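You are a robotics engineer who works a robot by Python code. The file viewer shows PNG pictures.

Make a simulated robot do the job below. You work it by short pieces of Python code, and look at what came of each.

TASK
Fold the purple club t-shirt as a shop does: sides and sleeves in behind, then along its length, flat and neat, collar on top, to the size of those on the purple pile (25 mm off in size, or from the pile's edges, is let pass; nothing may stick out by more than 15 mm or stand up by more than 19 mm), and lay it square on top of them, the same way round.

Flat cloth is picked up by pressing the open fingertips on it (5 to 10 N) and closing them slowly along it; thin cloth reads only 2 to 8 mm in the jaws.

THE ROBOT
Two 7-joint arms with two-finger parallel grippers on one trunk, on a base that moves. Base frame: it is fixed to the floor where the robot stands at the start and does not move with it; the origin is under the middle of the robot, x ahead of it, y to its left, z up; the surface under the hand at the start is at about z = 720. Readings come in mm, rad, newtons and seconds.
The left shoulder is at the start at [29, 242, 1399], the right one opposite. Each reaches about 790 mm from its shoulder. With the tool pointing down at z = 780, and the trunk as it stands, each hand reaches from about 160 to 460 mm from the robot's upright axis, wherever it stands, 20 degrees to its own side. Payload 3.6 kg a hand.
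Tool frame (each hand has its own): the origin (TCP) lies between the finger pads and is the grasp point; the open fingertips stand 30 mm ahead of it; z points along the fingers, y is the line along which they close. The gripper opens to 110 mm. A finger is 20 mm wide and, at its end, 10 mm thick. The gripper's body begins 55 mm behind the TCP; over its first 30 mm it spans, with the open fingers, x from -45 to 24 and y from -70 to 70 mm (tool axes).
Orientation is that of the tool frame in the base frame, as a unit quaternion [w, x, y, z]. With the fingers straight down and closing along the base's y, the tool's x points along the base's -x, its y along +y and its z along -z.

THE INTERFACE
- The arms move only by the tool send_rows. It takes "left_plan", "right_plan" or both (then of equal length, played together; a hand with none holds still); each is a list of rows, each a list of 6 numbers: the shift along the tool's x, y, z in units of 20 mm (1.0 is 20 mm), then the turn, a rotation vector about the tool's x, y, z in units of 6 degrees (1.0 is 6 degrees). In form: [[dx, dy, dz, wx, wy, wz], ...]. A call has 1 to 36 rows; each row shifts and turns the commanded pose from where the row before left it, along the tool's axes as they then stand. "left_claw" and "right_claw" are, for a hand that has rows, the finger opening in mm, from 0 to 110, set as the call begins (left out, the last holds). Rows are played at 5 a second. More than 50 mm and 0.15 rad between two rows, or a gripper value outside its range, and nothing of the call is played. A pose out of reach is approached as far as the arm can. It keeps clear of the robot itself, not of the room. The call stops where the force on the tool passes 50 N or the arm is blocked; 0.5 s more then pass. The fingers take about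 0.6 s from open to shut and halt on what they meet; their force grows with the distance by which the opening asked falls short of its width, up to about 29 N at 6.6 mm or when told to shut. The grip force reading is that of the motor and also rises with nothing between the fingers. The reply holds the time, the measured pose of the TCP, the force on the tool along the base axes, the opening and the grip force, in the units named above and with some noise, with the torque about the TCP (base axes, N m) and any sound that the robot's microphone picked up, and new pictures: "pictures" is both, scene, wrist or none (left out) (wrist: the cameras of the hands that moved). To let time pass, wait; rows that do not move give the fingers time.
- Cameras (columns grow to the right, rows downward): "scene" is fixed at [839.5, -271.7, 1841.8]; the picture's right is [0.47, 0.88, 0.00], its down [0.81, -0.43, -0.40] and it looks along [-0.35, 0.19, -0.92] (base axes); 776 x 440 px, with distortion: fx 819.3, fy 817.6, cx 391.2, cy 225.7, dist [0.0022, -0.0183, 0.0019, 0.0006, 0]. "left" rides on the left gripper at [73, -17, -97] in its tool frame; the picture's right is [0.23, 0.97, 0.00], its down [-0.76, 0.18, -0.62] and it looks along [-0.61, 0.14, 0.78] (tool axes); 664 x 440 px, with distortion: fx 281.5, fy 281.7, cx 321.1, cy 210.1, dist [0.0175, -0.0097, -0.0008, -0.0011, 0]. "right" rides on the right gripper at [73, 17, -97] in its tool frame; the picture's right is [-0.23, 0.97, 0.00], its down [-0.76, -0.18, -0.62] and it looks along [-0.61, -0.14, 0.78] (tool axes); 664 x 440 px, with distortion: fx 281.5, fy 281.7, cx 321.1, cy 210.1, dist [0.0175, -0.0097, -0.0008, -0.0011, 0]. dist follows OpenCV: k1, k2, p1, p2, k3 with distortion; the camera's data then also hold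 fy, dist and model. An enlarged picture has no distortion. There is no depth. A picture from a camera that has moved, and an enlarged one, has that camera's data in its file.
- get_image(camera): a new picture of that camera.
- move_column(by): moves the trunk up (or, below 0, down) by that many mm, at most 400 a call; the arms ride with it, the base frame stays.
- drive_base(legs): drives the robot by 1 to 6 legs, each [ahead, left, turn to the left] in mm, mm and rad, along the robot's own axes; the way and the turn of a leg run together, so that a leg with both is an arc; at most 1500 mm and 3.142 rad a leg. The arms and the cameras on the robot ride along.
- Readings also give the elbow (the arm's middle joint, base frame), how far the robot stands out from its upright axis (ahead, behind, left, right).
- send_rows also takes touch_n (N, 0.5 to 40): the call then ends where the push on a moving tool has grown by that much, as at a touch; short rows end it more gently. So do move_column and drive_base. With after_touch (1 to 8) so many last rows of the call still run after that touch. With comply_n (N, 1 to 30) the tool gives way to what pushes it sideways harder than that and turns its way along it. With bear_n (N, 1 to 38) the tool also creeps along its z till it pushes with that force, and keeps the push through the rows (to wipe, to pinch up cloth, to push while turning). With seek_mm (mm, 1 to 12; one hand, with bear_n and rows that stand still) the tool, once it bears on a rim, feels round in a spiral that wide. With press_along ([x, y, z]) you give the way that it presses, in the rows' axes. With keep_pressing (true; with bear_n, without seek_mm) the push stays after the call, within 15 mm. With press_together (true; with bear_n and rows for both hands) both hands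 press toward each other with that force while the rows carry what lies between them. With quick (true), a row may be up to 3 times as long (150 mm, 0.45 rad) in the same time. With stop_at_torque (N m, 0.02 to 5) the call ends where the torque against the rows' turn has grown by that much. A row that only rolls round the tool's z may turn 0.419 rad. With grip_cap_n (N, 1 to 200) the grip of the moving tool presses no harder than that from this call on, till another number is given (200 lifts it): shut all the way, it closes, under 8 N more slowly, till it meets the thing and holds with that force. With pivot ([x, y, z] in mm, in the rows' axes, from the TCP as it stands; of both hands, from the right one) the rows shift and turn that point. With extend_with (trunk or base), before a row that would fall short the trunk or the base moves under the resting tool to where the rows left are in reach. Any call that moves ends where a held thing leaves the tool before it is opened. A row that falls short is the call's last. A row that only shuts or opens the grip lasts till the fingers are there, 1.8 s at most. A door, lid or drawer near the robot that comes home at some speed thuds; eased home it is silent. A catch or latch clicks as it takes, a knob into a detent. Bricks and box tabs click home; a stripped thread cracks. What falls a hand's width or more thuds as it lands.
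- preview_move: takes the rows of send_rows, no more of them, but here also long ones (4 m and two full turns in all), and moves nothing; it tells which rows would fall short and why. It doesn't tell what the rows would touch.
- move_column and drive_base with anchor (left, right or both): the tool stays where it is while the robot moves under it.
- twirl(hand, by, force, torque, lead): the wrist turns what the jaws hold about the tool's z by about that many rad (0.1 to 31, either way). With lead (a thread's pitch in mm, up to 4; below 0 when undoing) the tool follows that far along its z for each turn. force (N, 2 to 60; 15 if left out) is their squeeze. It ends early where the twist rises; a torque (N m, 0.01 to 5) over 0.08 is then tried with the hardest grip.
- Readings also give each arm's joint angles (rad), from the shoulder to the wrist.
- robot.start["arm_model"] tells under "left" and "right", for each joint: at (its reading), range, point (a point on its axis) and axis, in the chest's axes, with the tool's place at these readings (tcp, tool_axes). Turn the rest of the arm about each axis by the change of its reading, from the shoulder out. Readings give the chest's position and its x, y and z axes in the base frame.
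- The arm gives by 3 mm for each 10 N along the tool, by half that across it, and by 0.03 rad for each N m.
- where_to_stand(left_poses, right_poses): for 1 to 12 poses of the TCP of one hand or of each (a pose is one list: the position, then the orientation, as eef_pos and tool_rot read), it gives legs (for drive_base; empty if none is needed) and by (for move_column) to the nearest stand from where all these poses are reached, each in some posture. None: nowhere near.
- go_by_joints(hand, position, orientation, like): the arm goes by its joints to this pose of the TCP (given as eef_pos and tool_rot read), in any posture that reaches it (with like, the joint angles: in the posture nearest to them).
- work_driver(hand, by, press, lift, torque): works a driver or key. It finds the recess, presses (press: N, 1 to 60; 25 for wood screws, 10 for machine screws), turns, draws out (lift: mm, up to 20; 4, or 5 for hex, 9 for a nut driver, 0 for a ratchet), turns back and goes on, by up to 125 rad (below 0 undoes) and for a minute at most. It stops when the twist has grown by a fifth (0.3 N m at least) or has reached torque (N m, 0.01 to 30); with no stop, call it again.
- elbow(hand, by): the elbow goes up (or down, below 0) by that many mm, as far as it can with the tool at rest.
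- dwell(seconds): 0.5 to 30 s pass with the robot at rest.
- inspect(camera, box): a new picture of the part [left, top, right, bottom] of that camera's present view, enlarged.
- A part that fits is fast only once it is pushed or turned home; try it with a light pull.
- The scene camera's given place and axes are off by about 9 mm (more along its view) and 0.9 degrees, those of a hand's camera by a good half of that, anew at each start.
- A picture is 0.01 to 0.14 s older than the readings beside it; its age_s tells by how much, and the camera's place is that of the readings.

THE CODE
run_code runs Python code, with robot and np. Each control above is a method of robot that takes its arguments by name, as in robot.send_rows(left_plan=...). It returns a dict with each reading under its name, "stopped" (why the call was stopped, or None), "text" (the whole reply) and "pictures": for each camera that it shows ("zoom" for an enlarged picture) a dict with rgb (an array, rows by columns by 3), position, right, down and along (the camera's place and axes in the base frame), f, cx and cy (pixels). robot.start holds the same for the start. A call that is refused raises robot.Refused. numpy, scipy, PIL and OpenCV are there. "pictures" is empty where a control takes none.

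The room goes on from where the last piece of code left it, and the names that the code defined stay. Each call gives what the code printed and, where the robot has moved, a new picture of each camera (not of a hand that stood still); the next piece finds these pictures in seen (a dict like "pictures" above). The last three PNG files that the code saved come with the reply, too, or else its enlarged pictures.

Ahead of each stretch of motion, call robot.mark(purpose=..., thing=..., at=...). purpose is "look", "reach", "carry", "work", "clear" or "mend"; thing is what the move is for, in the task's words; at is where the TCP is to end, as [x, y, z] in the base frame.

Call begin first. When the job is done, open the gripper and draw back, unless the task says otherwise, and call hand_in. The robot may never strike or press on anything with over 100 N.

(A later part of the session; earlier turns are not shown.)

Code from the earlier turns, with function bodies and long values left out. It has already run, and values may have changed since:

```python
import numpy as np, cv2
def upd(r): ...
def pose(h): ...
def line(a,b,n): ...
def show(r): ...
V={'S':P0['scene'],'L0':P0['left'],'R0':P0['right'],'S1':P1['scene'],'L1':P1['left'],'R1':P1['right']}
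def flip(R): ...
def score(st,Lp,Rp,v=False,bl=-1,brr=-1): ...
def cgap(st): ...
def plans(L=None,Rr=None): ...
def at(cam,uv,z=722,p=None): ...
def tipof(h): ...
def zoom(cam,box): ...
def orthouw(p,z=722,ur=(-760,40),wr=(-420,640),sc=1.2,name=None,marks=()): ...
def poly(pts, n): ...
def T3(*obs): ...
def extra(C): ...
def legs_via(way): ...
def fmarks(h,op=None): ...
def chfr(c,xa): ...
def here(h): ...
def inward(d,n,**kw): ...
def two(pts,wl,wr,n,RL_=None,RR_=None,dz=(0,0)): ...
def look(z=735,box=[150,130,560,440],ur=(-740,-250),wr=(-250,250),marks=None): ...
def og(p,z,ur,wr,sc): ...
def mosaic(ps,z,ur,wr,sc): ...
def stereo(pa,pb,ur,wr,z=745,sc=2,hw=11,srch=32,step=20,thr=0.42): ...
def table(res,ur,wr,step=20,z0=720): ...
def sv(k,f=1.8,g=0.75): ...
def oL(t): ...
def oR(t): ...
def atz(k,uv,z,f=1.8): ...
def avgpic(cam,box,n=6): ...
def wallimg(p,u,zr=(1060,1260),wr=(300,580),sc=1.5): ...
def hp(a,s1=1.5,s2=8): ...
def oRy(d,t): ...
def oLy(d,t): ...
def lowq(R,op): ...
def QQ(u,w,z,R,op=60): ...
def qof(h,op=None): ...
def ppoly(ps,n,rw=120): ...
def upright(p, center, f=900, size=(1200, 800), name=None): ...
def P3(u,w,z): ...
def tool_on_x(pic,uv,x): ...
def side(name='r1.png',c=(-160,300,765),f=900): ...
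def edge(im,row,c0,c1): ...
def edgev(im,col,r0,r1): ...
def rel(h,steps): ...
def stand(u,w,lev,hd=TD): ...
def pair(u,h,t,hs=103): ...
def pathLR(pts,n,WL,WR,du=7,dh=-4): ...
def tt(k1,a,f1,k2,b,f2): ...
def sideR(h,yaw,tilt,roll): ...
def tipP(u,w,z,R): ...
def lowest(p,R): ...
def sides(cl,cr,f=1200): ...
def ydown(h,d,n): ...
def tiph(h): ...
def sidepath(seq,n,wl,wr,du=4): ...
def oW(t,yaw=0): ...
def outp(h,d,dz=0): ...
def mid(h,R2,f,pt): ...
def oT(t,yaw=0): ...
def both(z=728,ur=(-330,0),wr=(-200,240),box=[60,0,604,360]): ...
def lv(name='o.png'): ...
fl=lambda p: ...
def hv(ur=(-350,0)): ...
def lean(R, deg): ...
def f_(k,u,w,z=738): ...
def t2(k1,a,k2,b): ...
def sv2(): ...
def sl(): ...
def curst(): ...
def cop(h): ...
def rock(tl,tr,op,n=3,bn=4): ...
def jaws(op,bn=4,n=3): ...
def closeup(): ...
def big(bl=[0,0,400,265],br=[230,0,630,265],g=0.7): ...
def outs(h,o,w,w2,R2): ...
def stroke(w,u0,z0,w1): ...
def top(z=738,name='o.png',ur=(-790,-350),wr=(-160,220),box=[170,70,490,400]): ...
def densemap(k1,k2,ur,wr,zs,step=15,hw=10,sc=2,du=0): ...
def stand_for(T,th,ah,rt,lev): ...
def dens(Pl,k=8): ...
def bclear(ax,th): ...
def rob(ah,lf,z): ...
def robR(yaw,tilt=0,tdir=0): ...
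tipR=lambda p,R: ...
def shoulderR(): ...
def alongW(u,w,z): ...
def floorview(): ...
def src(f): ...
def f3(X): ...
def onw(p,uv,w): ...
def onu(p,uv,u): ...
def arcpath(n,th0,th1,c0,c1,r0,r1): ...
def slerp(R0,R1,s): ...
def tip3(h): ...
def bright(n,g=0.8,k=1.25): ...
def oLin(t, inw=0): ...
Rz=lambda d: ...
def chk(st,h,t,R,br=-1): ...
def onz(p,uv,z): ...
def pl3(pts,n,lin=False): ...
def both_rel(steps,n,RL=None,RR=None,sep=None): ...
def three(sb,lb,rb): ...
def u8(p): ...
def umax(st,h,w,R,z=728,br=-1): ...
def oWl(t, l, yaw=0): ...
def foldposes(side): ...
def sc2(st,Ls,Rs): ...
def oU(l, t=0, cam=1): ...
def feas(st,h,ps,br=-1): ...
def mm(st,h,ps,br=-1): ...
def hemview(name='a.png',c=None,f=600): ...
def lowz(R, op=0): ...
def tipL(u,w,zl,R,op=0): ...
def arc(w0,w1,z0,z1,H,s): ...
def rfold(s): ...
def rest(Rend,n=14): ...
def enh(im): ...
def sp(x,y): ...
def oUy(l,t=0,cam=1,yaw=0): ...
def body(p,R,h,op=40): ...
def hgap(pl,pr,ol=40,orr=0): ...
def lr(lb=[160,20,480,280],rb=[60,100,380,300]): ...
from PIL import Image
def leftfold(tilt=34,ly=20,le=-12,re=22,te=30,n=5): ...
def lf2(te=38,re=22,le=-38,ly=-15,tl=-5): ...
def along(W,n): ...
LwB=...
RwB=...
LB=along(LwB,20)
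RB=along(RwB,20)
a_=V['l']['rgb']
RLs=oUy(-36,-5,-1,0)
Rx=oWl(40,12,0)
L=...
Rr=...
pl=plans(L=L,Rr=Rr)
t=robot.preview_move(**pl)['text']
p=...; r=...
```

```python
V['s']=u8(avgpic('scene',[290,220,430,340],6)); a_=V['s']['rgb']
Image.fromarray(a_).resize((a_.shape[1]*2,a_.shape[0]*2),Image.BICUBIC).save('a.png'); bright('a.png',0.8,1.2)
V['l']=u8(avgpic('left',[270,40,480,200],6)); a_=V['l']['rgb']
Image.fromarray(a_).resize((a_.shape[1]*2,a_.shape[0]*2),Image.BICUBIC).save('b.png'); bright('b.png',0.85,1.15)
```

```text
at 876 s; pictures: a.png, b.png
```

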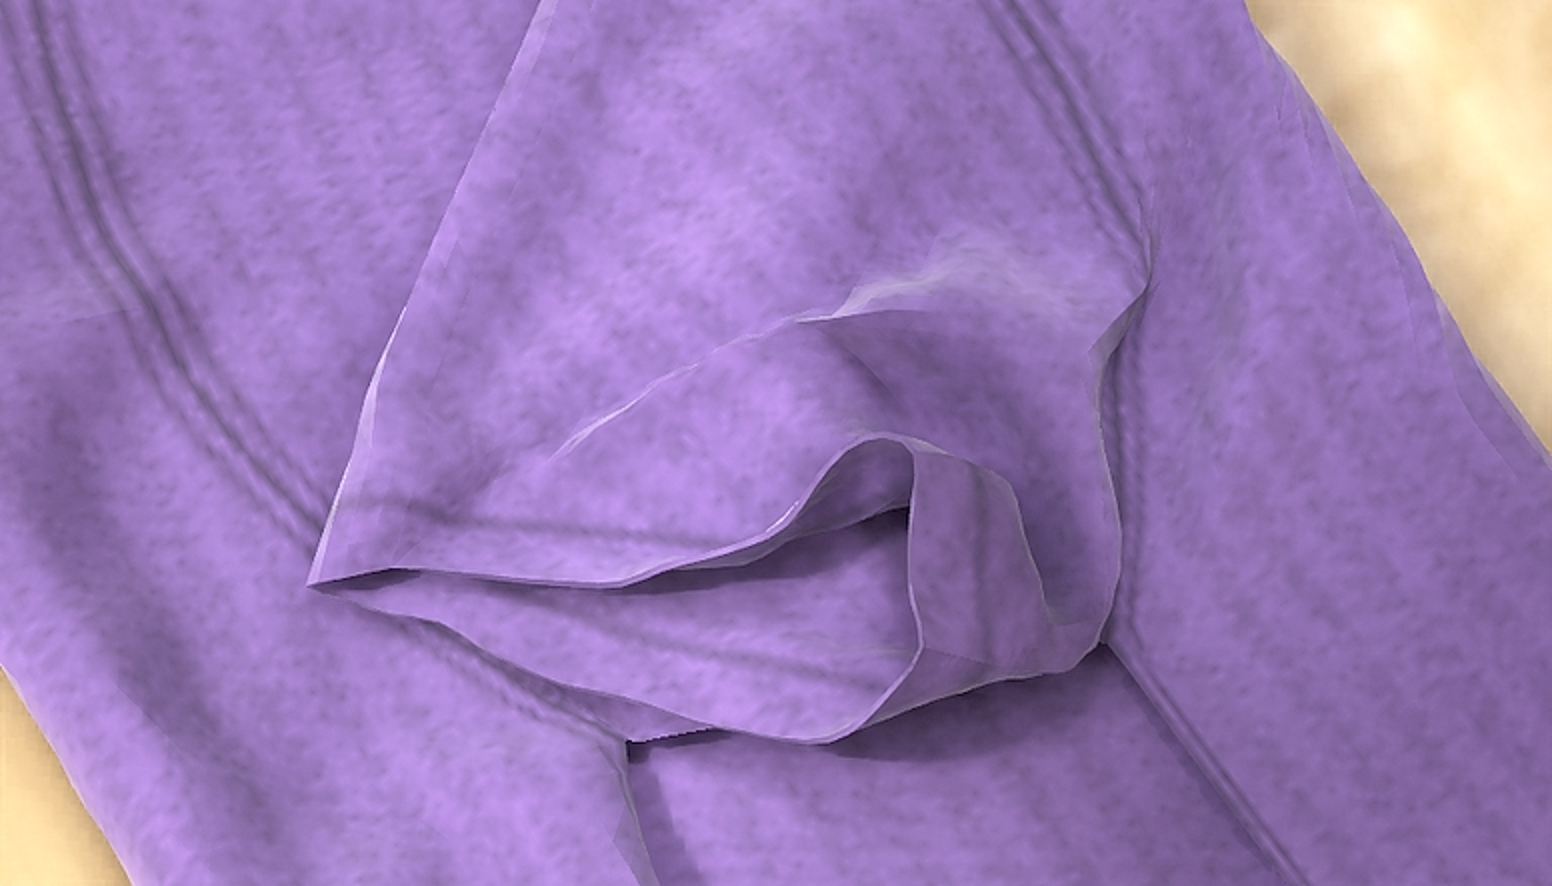

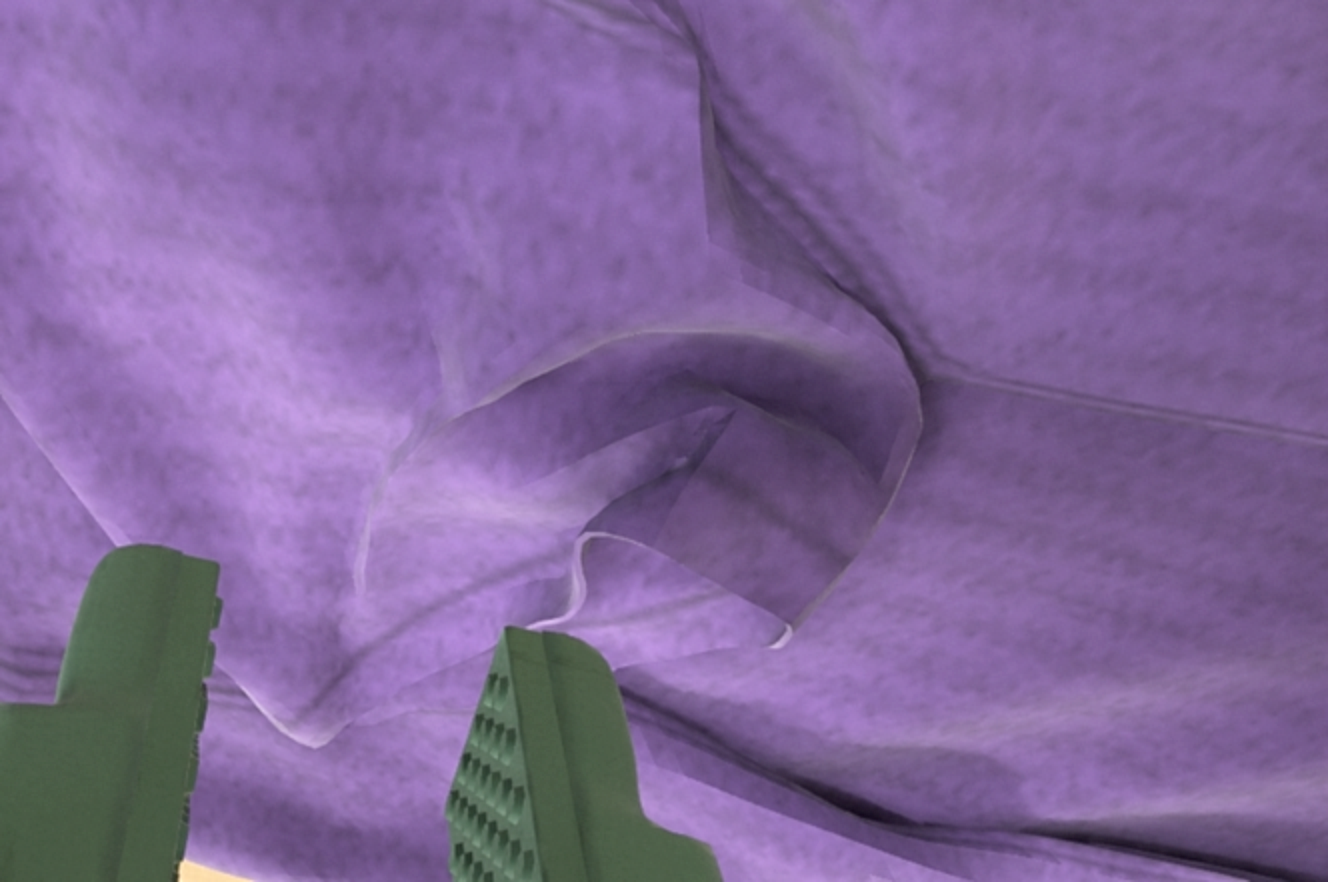

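```python
print('seam end',tt('s',(920,650),2,'l',(792,630),2))
print('seam stitch',tt('s',(985,665),2,'l',(852,567),2))
print('armpit',tt('s',(1105,642),2,'l',(925,375),2))
print('rim',tt('s',(880,433),2,'l',(585,536),2), tt('s',(912,455),2,'l',(655,552),2))
print('kink',tt('s',(1012,490),2,'l',(735,408),2))
print('top corner',tt('s',(308,586),2,'l',(318,746),2))
print('ridge',tt('s',(1090,355),2,'l',(708,238),2))
```

```text
seam end ([-418.1, 45.1, 758.0], [[2.3, 1.2], [-2.8, 0.7]])
seam stitch ([-411.7, 55.4, 750.1], [[2.5, 1.2], [-3.1, 0.8]])
armpit ([-410.5, 80.7, 728.8], [[2.3, 0.9], [-2.9, 1.0]])
rim ([-459.3, 58.4, 762.1], [[-0.8, -0.6], [1.1, -0.4]]) ([-449.6, 61.6, 766.2], [[2.7, 1.7], [-3.6, 0.9]])
kink ([-441.7, 77.4, 745.3], [[0.3, 0.1], [-0.4, 0.0]])
top corner ([-493.3, -47.4, 736.1], [[3.6, 3.6], [-4.1, 0.7]])
ridge ([-457.7, 104.2, 745.7], [[1.2, 0.6], [-1.8, 0.6]])
at 876 s; pictures: none, as the robot has not moved
```

```python
RLc=oUy(-12,0,-1,0); RRs=oWl(32,0,0)
L=ppoly([pose('left'),tipP(-440,75,820,oUy(-15,-2,-1,0)),tipL(-419,50,770,RLc,38),tipL(-419,48,742,RLc,38)],12)
Rr=ppoly([pose('right'),tipL(-105,100,775,RRs,38),tipL(-102,107,748,RRs,38),tipL(-102,107,728,RRs,38)],12)
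L2=line(L[-1],tipL(-396,30,742,RLc,0),6); R2=line(Rr[-1],tipL(-105,93,736,RRs,0),6)
t=robot.preview_move(**plans(L=L+L2,Rr=Rr+R2))['text']; print(t[:400], min(hgap(x,y) for x,y in zip(L+L2,Rr+R2)))
if 'every row' in t:
    robot.mark(purpose='reach',thing="left cuff and left flap of the purple t-shirt",at=[float(x) for x in L[-1][0]])
    r=robot.send_rows(left_claw=38,right_claw=38,**plans(L=L,Rr=Rr)); upd(r); print(r['left_wrist_force'],r['right_wrist_force'],r['stopped'])
    r=robot.send_rows(left_plan=[[0]*6]*6,right_plan=[[0]*6]*6,left_claw=0,right_claw=0,grip_cap_n=25); upd(r); show(r)
```

```text
every row is in reach 57.80017191799218
[-0.2, 0.4, -0.3] [-0.2, -0.4, 0.5] None
t 881.1 stopped: None
left [ 512.4 -135.   773.9] z [ 0.01 -0.21 -0.98] y [ 1.    0.04 -0.  ] F [-0.2, 0.2, -0.4] open 2.2 grip 28.9 elbow [352.1, 146.0, 944.1] q [1.613, -0.304, -1.459, 1.229, 1.885, -1.772, 0.103]
right [810.5 -69.3 759.2] z [ 0.53  0.03 -0.85] y [-0.05  1.    0.  ] F [0.2, -0.2, 0.9] open 1.8 grip 28.5 elbow [550.0, -313.0, 957.9] q [1.658, 0.548, -1.485, 1.215, 1.286, -1.422, 1.569]
base [25.5, -130.9, 0.414] chest [129.6, -83.8, 1028.8] [0.8659, 0.3818, -0.3233] travel [-143.0, 620.0] out [770.0, 320.0, 310.0, 450.0]
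["left joints allow a turn about the tool's z of: [3.142, -3.142]", "right joints allow a turn about the tool's z of: [1.396, -4.538]"]
at 881 s; pictures: scene, right, left
```

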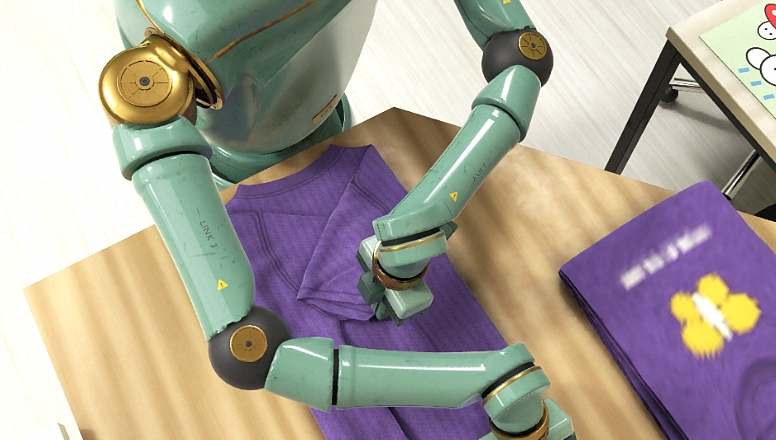

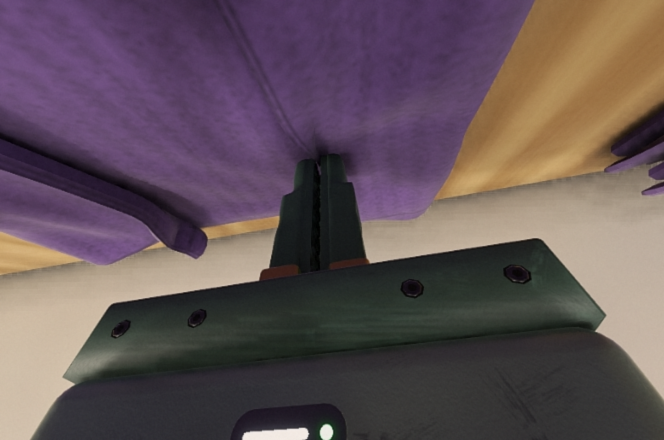

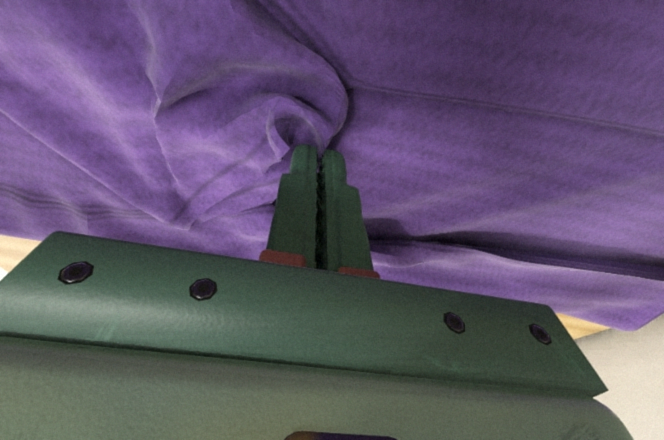

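```python
L2=ppoly([pose('left'),tipL(-408,40,750,RLc,0),tipL(-393,28,744,RLc,0)],7); R2=ppoly([pose('right'),tipL(-103,101,738,RRs,0),tipL(-105,86,738,RRs,0)],7)
t=robot.preview_move(**plans(L=L2,Rr=R2))['text']; print(t[:300])
if 'every row' in t:
    robot.mark(purpose='work',thing="left cuff and left flap of the purple t-shirt",at=[float(x) for x in L2[-1][0]])
    r=robot.send_rows(**plans(L=L2,Rr=R2)); upd(r); show(r)
    V['r']=u8(avgpic('right',[0,0,664,300],4))
    orthouw(V['r'],733,(-200,20),(-150,230),3,'a.png'); bright('a.png',0.8,1.2)
    V['l']=u8(avgpic('left',[60,0,560,280],4)); a_=V['l']['rgb']
    Image.fromarray(a_).resize((a_.shape[1]*2,a_.shape[0]*2),Image.BICUBIC).save('b.png'); bright('b.png',0.8,1.15)
```

```text
every row is in reach
t 882.9 stopped: None
left [ 537.8 -152.4  776. ] z [ 0.01 -0.21 -0.98] y [1.   0.04 0.  ] F [-0.5, 0.4, -0.4] open 2.2 grip 29.2 elbow [356.0, 115.0, 972.9] q [1.712, -0.412, -1.557, 1.009, 1.976, -1.639, -0.042]
right [809.8 -90.2 767.7] z [ 0.53  0.02 -0.85] y [-0.04  1.   -0.  ] F [0.0, -0.4, 0.2] open 1.8 grip 29.3 elbow [549.0, -332.9, 962.0] q [1.662, 0.613, -1.477, 1.281, 1.302, -1.443, 1.574]
base [25.5, -130.9, 0.414] chest [129.8, -84.0, 1029.6] [0.8661, 0.382, -0.3224] travel [-143.0, 620.0] out [760.0, 320.0, 310.0, 460.0]
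["left joints allow a turn about the tool's z of: [2.967, -2.967]", "right joints allow a turn about the tool's z of: [1.396, -4.538]"]
at 883 s; pictures: scene, right, left, a.png, b.png
```

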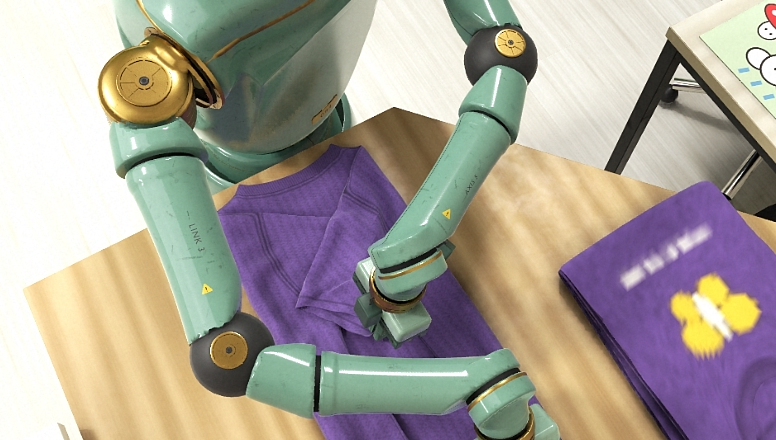

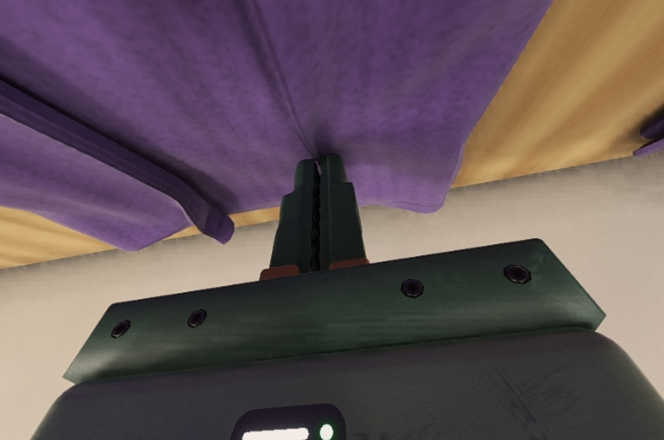

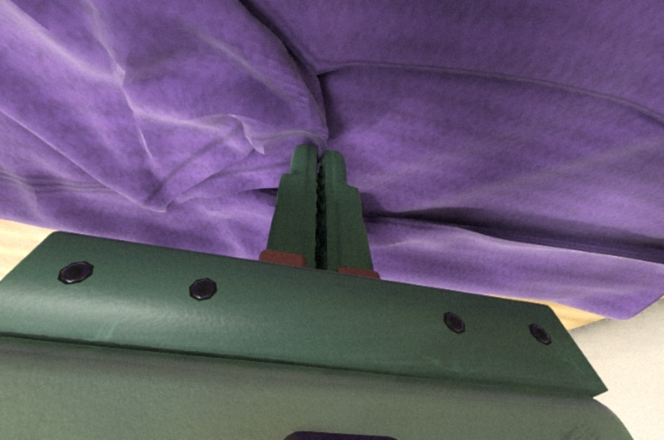

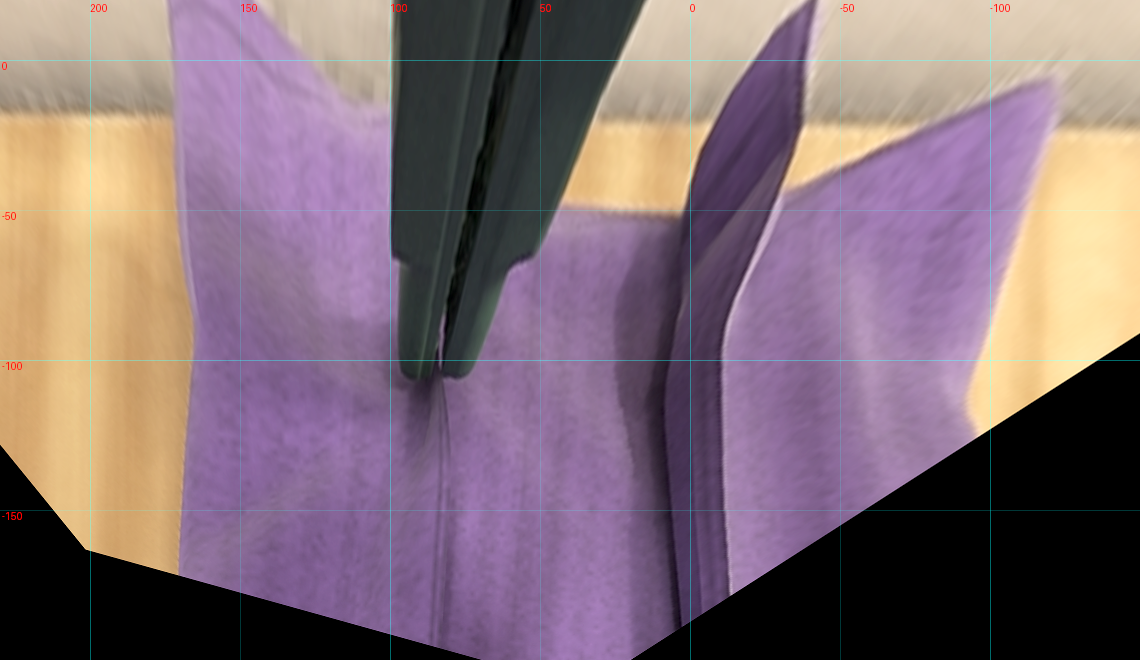

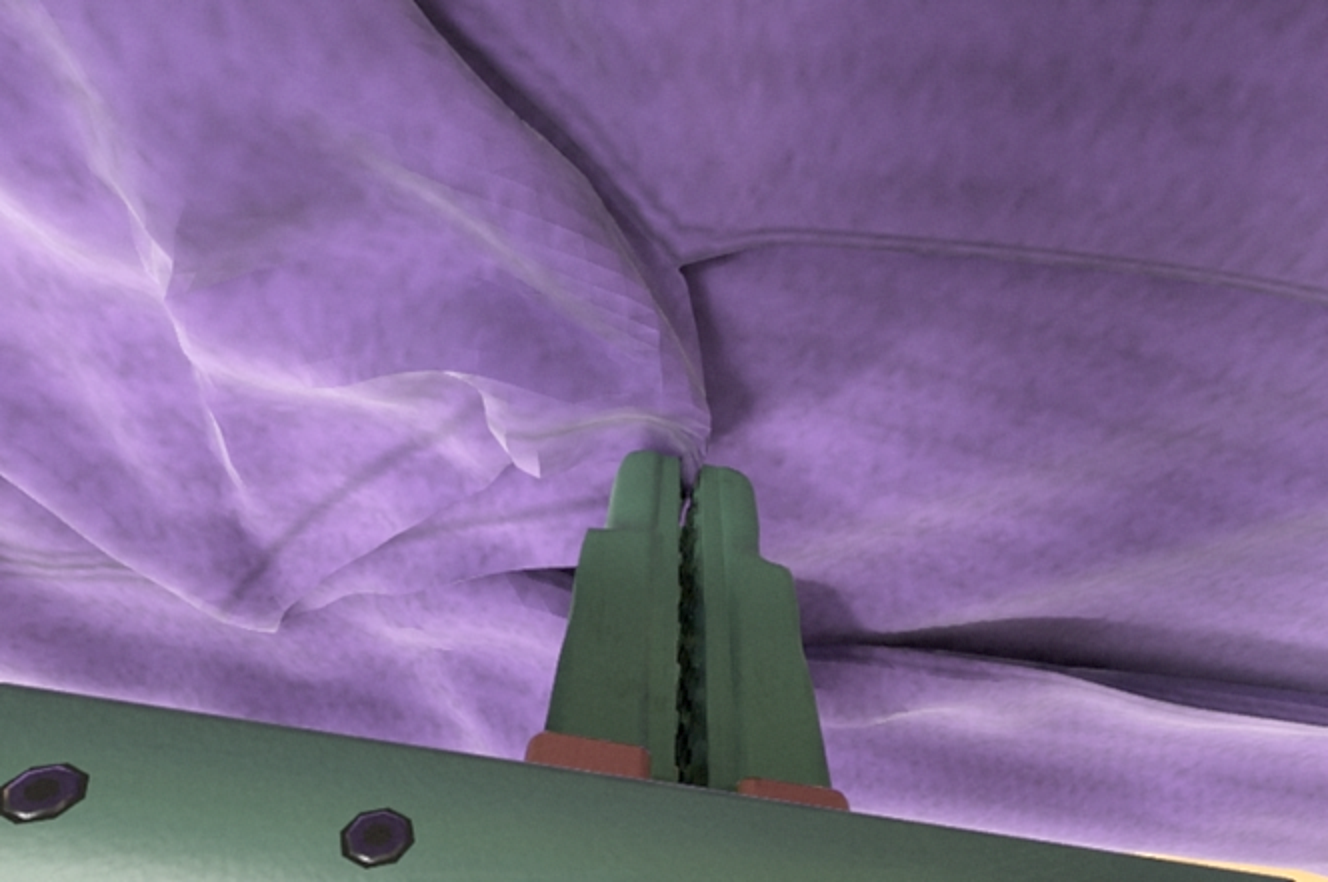

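```python
L=[pose('left')]*2+ppoly([pose('left'),tipL(-388,24,743,RLc,22),tipL(-385,24,770,RLc,22),tipP(-440,110,850,oUy(-15,-3,-1,0)),tipP(-480,190,880,oUy(-15,-5,-1,0))],14)
Rr=[pose('right'),tipL(-105,86,735,RRs,22)]+ppoly([tipL(-105,86,735,RRs,22),tipL(-105,74,736,RRs,22),tipL(-104,62,765,RRs,22),tipL(-85,-10,800,oWl(34,5,0),22),tipL(-70,-45,790,oWl(36,10,0),22)],14)
pl=plans(L=L,Rr=Rr); t=robot.preview_move(**pl)['text']; print(t[:400], np.abs(np.array(pl['left_plan'])).max(0))
if 'every row' in t:
    robot.mark(purpose='clear',thing="left cuff and left flap of the purple t-shirt",at=[float(x) for x in L[-1][0]])
    r=robot.send_rows(left_claw=22,right_claw=22,**pl); upd(r); show(r)
    p=avgpic('scene',[140,100,600,440],4)
    orthouw(u8(p),738,(-760,-100),(-200,330),1.7,'b.png'); bright('b.png')
    V['r']=u8(avgpic('right',[0,0,664,300],4)); a_=V['r']['rgb']
    Image.fromarray(a_).resize((a_.shape[1]*2,a_.shape[0]*2),Image.BICUBIC).save('a.png'); bright('a.png',0.8,1.15)
    V['l']=u8(avgpic('left',[60,0,664,300],4)); a_=V['l']['rgb']
    Image.fromarray(a_).resize((a_.shape[1]*2,a_.shape[0]*2),Image.BICUBIC).save('c.png'); bright('c.png',0.8,1.15)
```

```text
left hand would fall short: row 3 (row 3: joint 2 at its end (1 is at the shoulder); short by 9.0 mm and 0.0 rad; another posture of the arm reaches the last pose; with extend_with the robot looks for a place from which the rows are in reach) [0.78745006 0.50979585 0.84390913 0.08929332 0.08929332 0.00343622]
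at 883 s; pictures: scene
```

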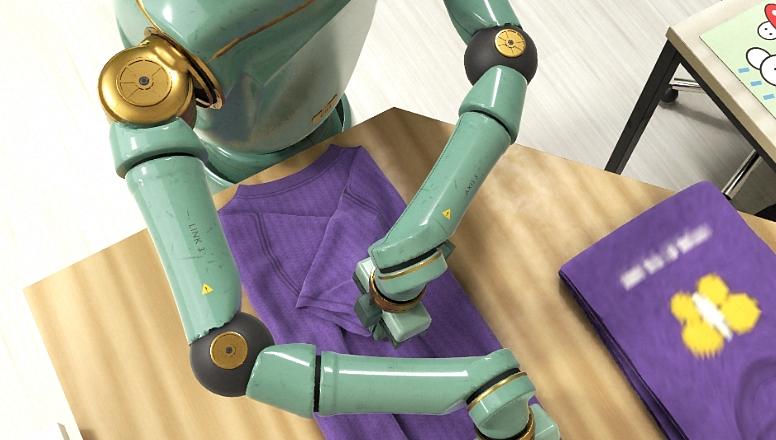

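```python
L=[pose('left')]*2+ppoly([pose('left'),tipL(-393,29,772,oUy(-17,0,-1,0),22),tipP(-440,110,850,oUy(-17,-3,-1,0)),tipP(-480,190,880,oUy(-15,-5,-1,0))],14)
pl=plans(L=L,Rr=Rr); t=robot.preview_move(**pl)['text']; print(t[:400], np.abs(np.array(pl['left_plan'])).max(0))
if 'every row' in t:
    robot.mark(purpose='clear',thing="left cuff and left flap of the purple t-shirt",at=[float(x) for x in L[-1][0]])
    r=robot.send_rows(left_claw=22,right_claw=22,**pl); upd(r); show(r)
    p=avgpic('scene',[140,100,600,440],4)
    orthouw(u8(p),738,(-760,-100),(-200,330),1.7,'b.png'); bright('b.png')
    V['r']=u8(avgpic('right',[0,0,664,300],4)); a_=V['r']['rgb']
    Image.fromarray(a_).resize((a_.shape[1]*2,a_.shape[0]*2),Image.BICUBIC).save('a.png'); bright('a.png',0.8,1.15)
    V['l']=u8(avgpic('left',[60,0,664,300],4)); a_=V['l']['rgb']
    Image.fromarray(a_).resize((a_.shape[1]*2,a_.shape[0]*2),Image.BICUBIC).save('c.png'); bright('c.png',0.8,1.15)
```

```text
every row is in reach [0.71189372 0.45711494 0.84083582 0.08947324 0.39641018 0.00494234]
t 886.9 stopped: None
left [447.2   6.3 909. ] z [-0.07 -0.26 -0.96] y [ 1.    0.02 -0.08] F [-0.1, 0.4, -0.4] open 22.2 grip 0.1 elbow [317.8, 302.9, 1046.9] q [1.962, 0.209, -1.421, 1.763, 2.412, -1.82, 0.194]
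right [ 848.1 -223.3  824.4] z [ 0.59  0.17 -0.79] y [-0.05  0.98  0.18] F [-0.3, -0.3, 0.3] open 21.8 grip 0.0 elbow [517.0, -444.9, 982.2] q [1.651, 0.99, -1.347, 1.401, 1.386, -1.185, 1.258]
base [25.5, -130.9, 0.414] chest [129.7, -83.7, 1029.5] [0.8661, 0.3819, -0.3225] travel [-143.0, 620.0] out [750.0, 320.0, 330.0, 550.0]
["left joints allow a turn about the tool's z of: [3.84, -3.491]", "right joints allow a turn about the tool's z of: [1.745, -4.189]"]
at 887 s; pictures: scene, right, left, b.png, a.png, c.png
```

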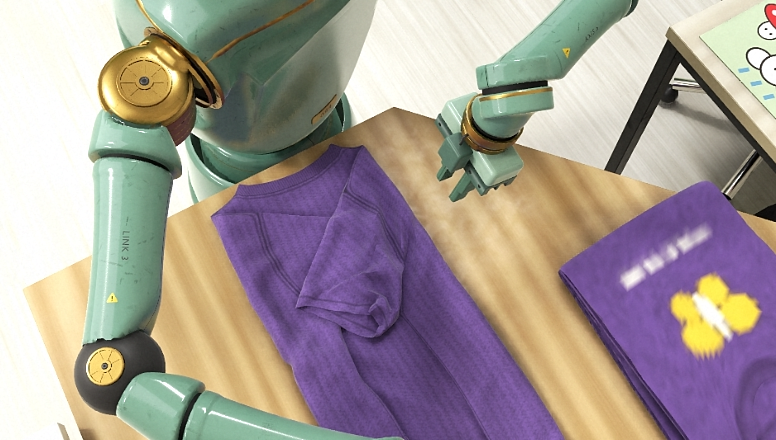

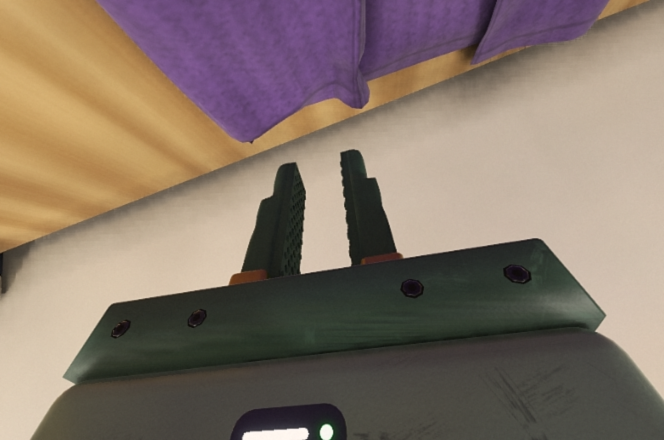

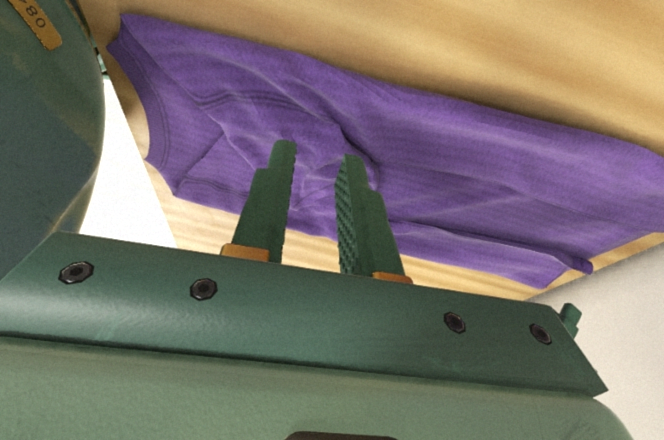

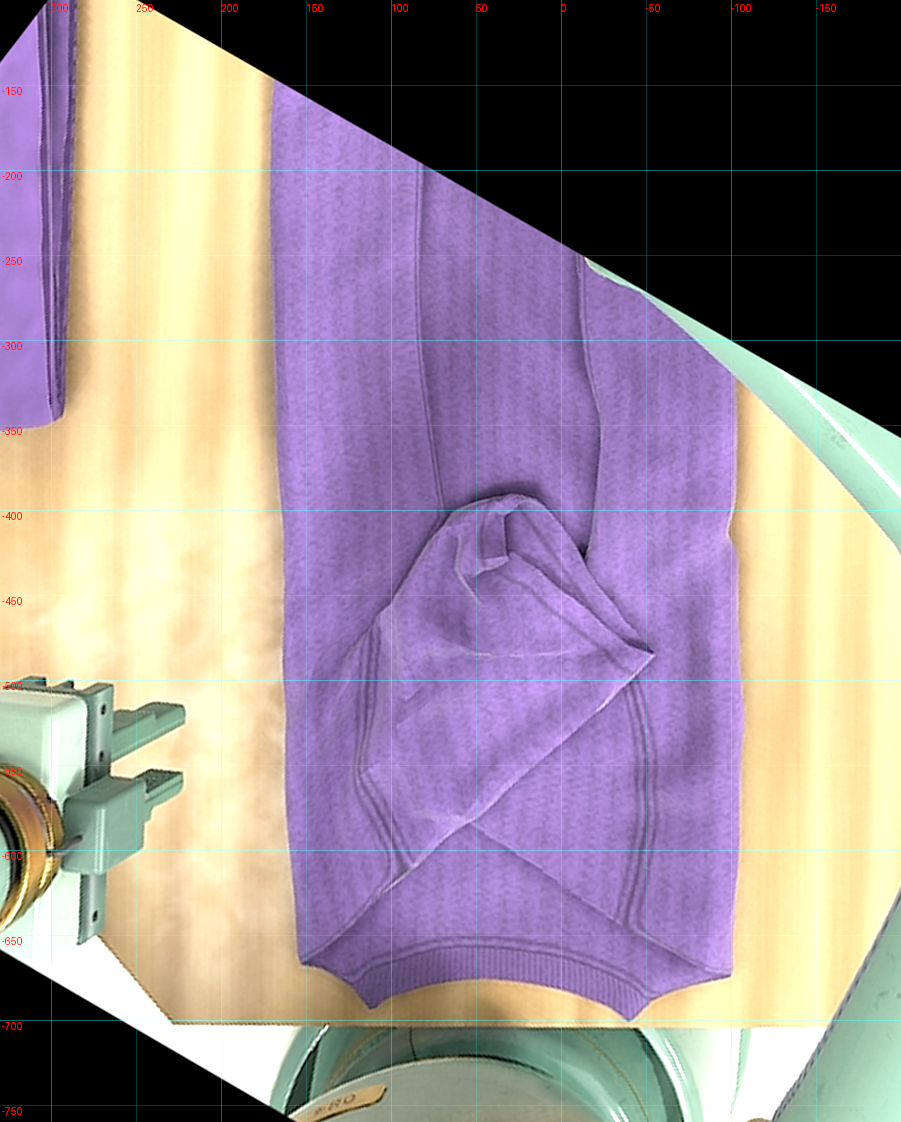

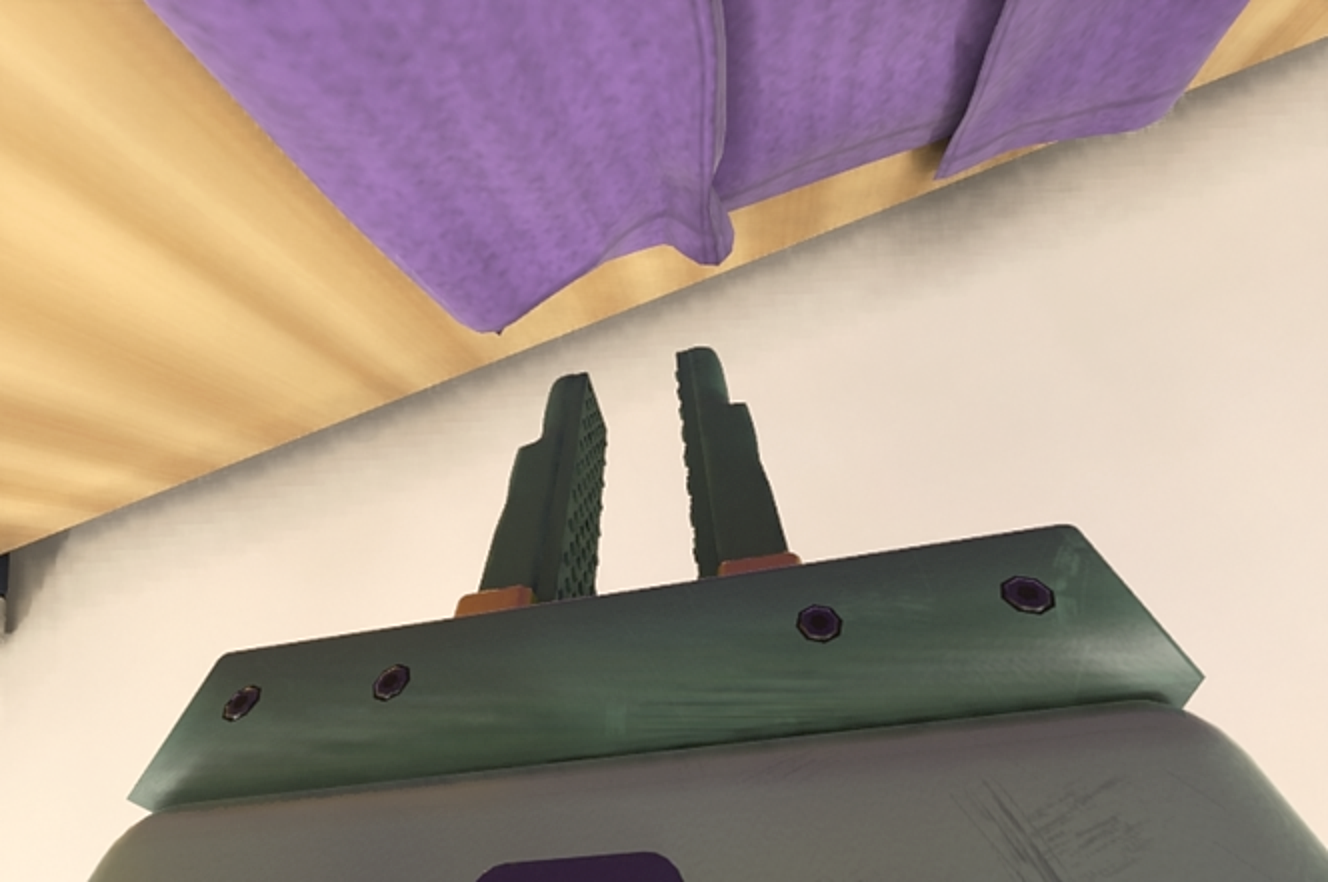

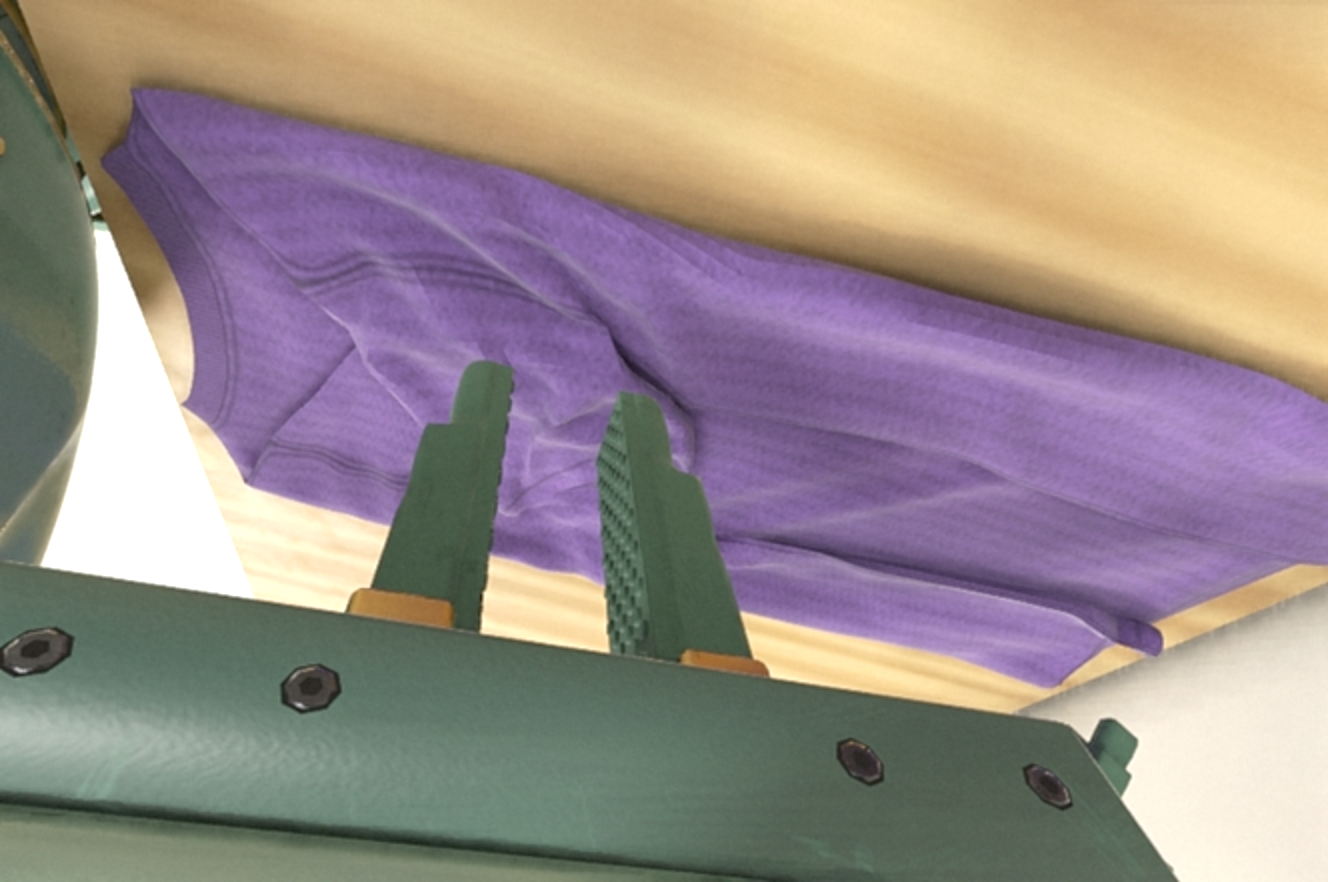

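```python
V['s']=u8(avgpic('scene',[280,200,450,360],6)); a_=V['s']['rgb']
Image.fromarray(a_).resize((a_.shape[1]*2,a_.shape[0]*2),Image.BICUBIC).save('a.png'); bright('a.png',0.8,1.2)
V['l']=u8(avgpic('left',[200,80,440,240],6)); a_=V['l']['rgb']
Image.fromarray(a_).resize((a_.shape[1]*2,a_.shape[0]*2),Image.BICUBIC).save('b.png'); bright('b.png',0.85,1.15)
```

```text
at 887 s; pictures: a.png, b.png
```

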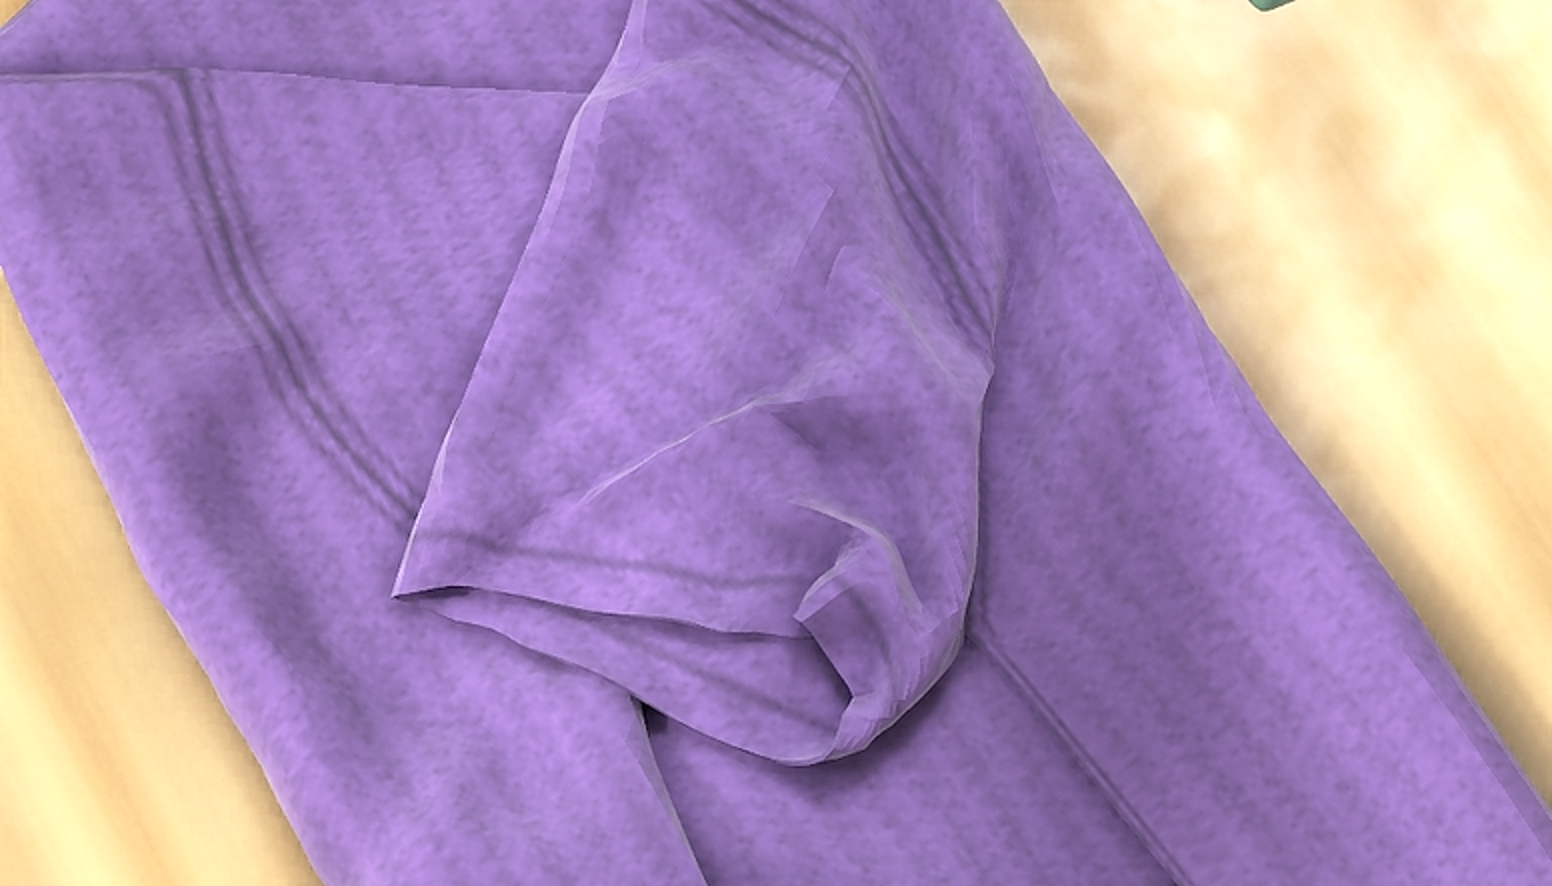

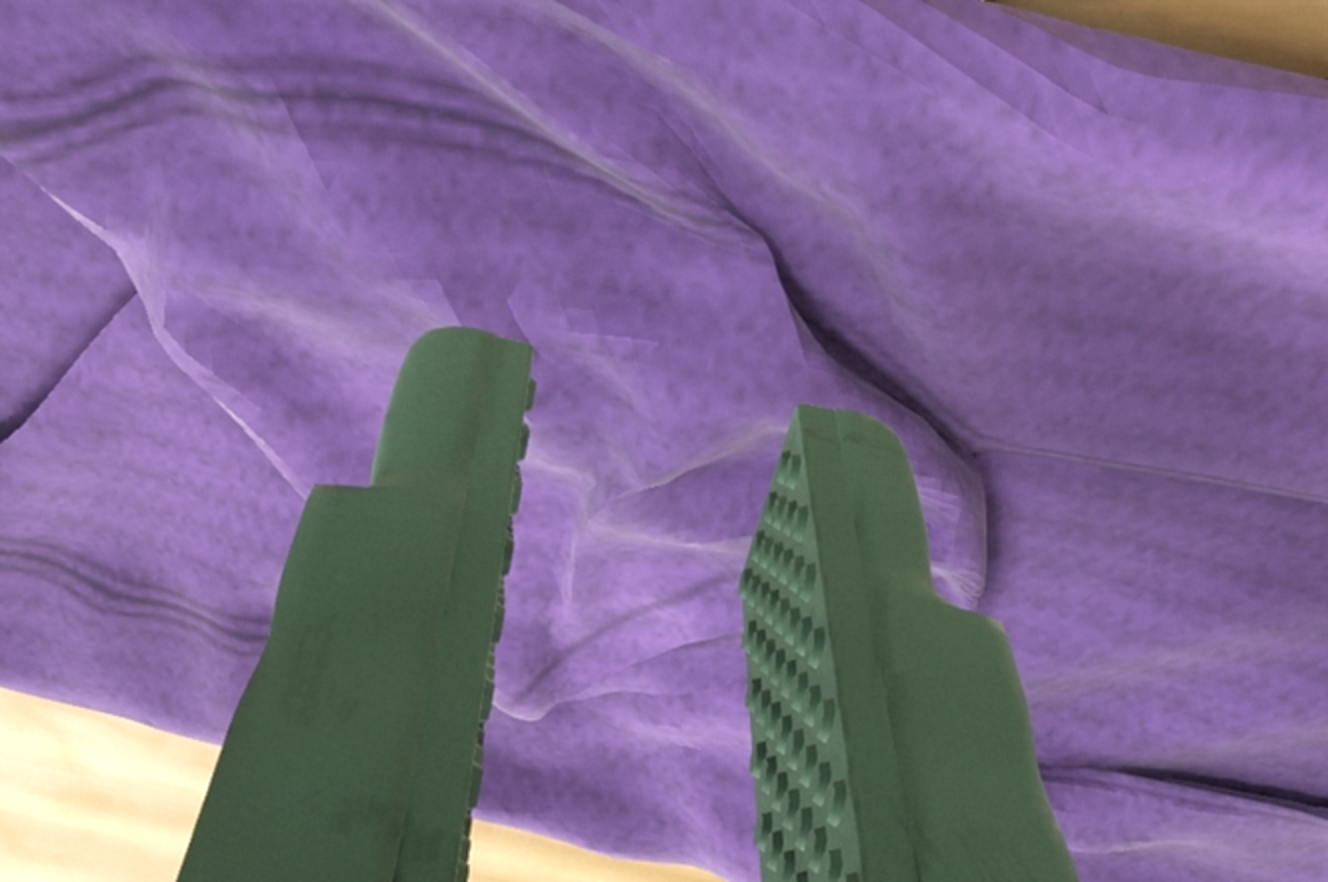

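```python
def hp(u,z,t,wl=128,wr=-55,du=12): return tipL(u+du,wl,z,oW(t),0),tipL(u,wr,z,oW(t),0)
for us in (-935,-925,-912):
  for t0 in (34,40):
    st=stand(us,36,-369)
    P=[(tipL(-32,156,724,oW(t0),56),tipL(-45,-83,724,oW(t0),56)),hp(-45,724,t0),hp(-150,850,t0),hp(-250,945,t0-5),hp(-345,1002,25)]
    print(us,t0,round(score(st,[p[0] for p in P],[p[1] for p in P]),2),round(cgap(st)))
P=[hp(-345,1002,25),hp(-430,940,20),hp(-520,855,15),hp(-610,770,10),hp(-690,750,-5)]
for us in (-935,-925,-912):
  for lev in (-250,-200,-140,-80):
    print(us,lev,round(score(stand(us,36,lev),[p[0] for p in P],[p[1] for p in P]),2))
score(stand(-925,36,-140),[p[0] for p in P],[p[1] for p in P],v=True)
```

```text
-935 34 -9 57
-935 40 -9 57
-925 34 -9 47
-925 40 -9 47
-912 34 -9 34
-912 40 -9 34
-935 -250 0.76
-935 -200 0.76
-935 -140 0.76
-935 -80 0.76
-925 -250 0.76
-925 -200 0.76
-925 -140 0.76
-925 -80 0.76
-912 -250 0.69
-912 -200 0.76
-912 -140 0.76
-912 -80 0.76
  L ext 468 [ 1.6  0.4 -1.6  1.6  1.5 -1.6  1.7] [ 347.  182. 1225.] | R ext 458 [ 1.6  0.4 -1.6  1.6  1.6 -1.6  1.7] [ 375. -505. 1233.] | arms 183 trunk 441
  L ext 417 [ 1.6  0.5 -1.8  1.8  1.5 -1.5  1.9] [ 340.  198. 1227.] | R ext 406 [ 1.6  0.5 -1.9  1.9  1.5 -1.5  2. ] [ 371. -518. 1234.] | arms 183 trunk 400
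  L ext 386 [ 1.6  0.4 -2.1  1.9  1.3 -1.3  2.1] [ 345.  183. 1214.] | R ext 377 [ 1.6  0.4 -2.1  2.   1.3 -1.3  2.2] [ 376. -498. 1220.] | arms 183 trunk 340
  L ext 385 [ 1.3  0.4 -2.2  2.   1.1 -1.3  2.3] [ 325.  175. 1138.] | R ext 378 [ 1.3  0.4 -2.1  2.   1.1 -1.4  2.3] [ 344. -505. 1122.] | arms 183 trunk 281
  L ext 385 [ 1.2  0.4 -2.1  2.   1.3 -1.3  2.2] [ 308.  180. 1109.] | R ext 379 [ 1.2  0.4 -2.1  2.   1.3 -1.4  2.2] [ 333. -504. 1101.] | arms 183 trunk 262
at 887 s; pictures: none, as the robot has not moved
```

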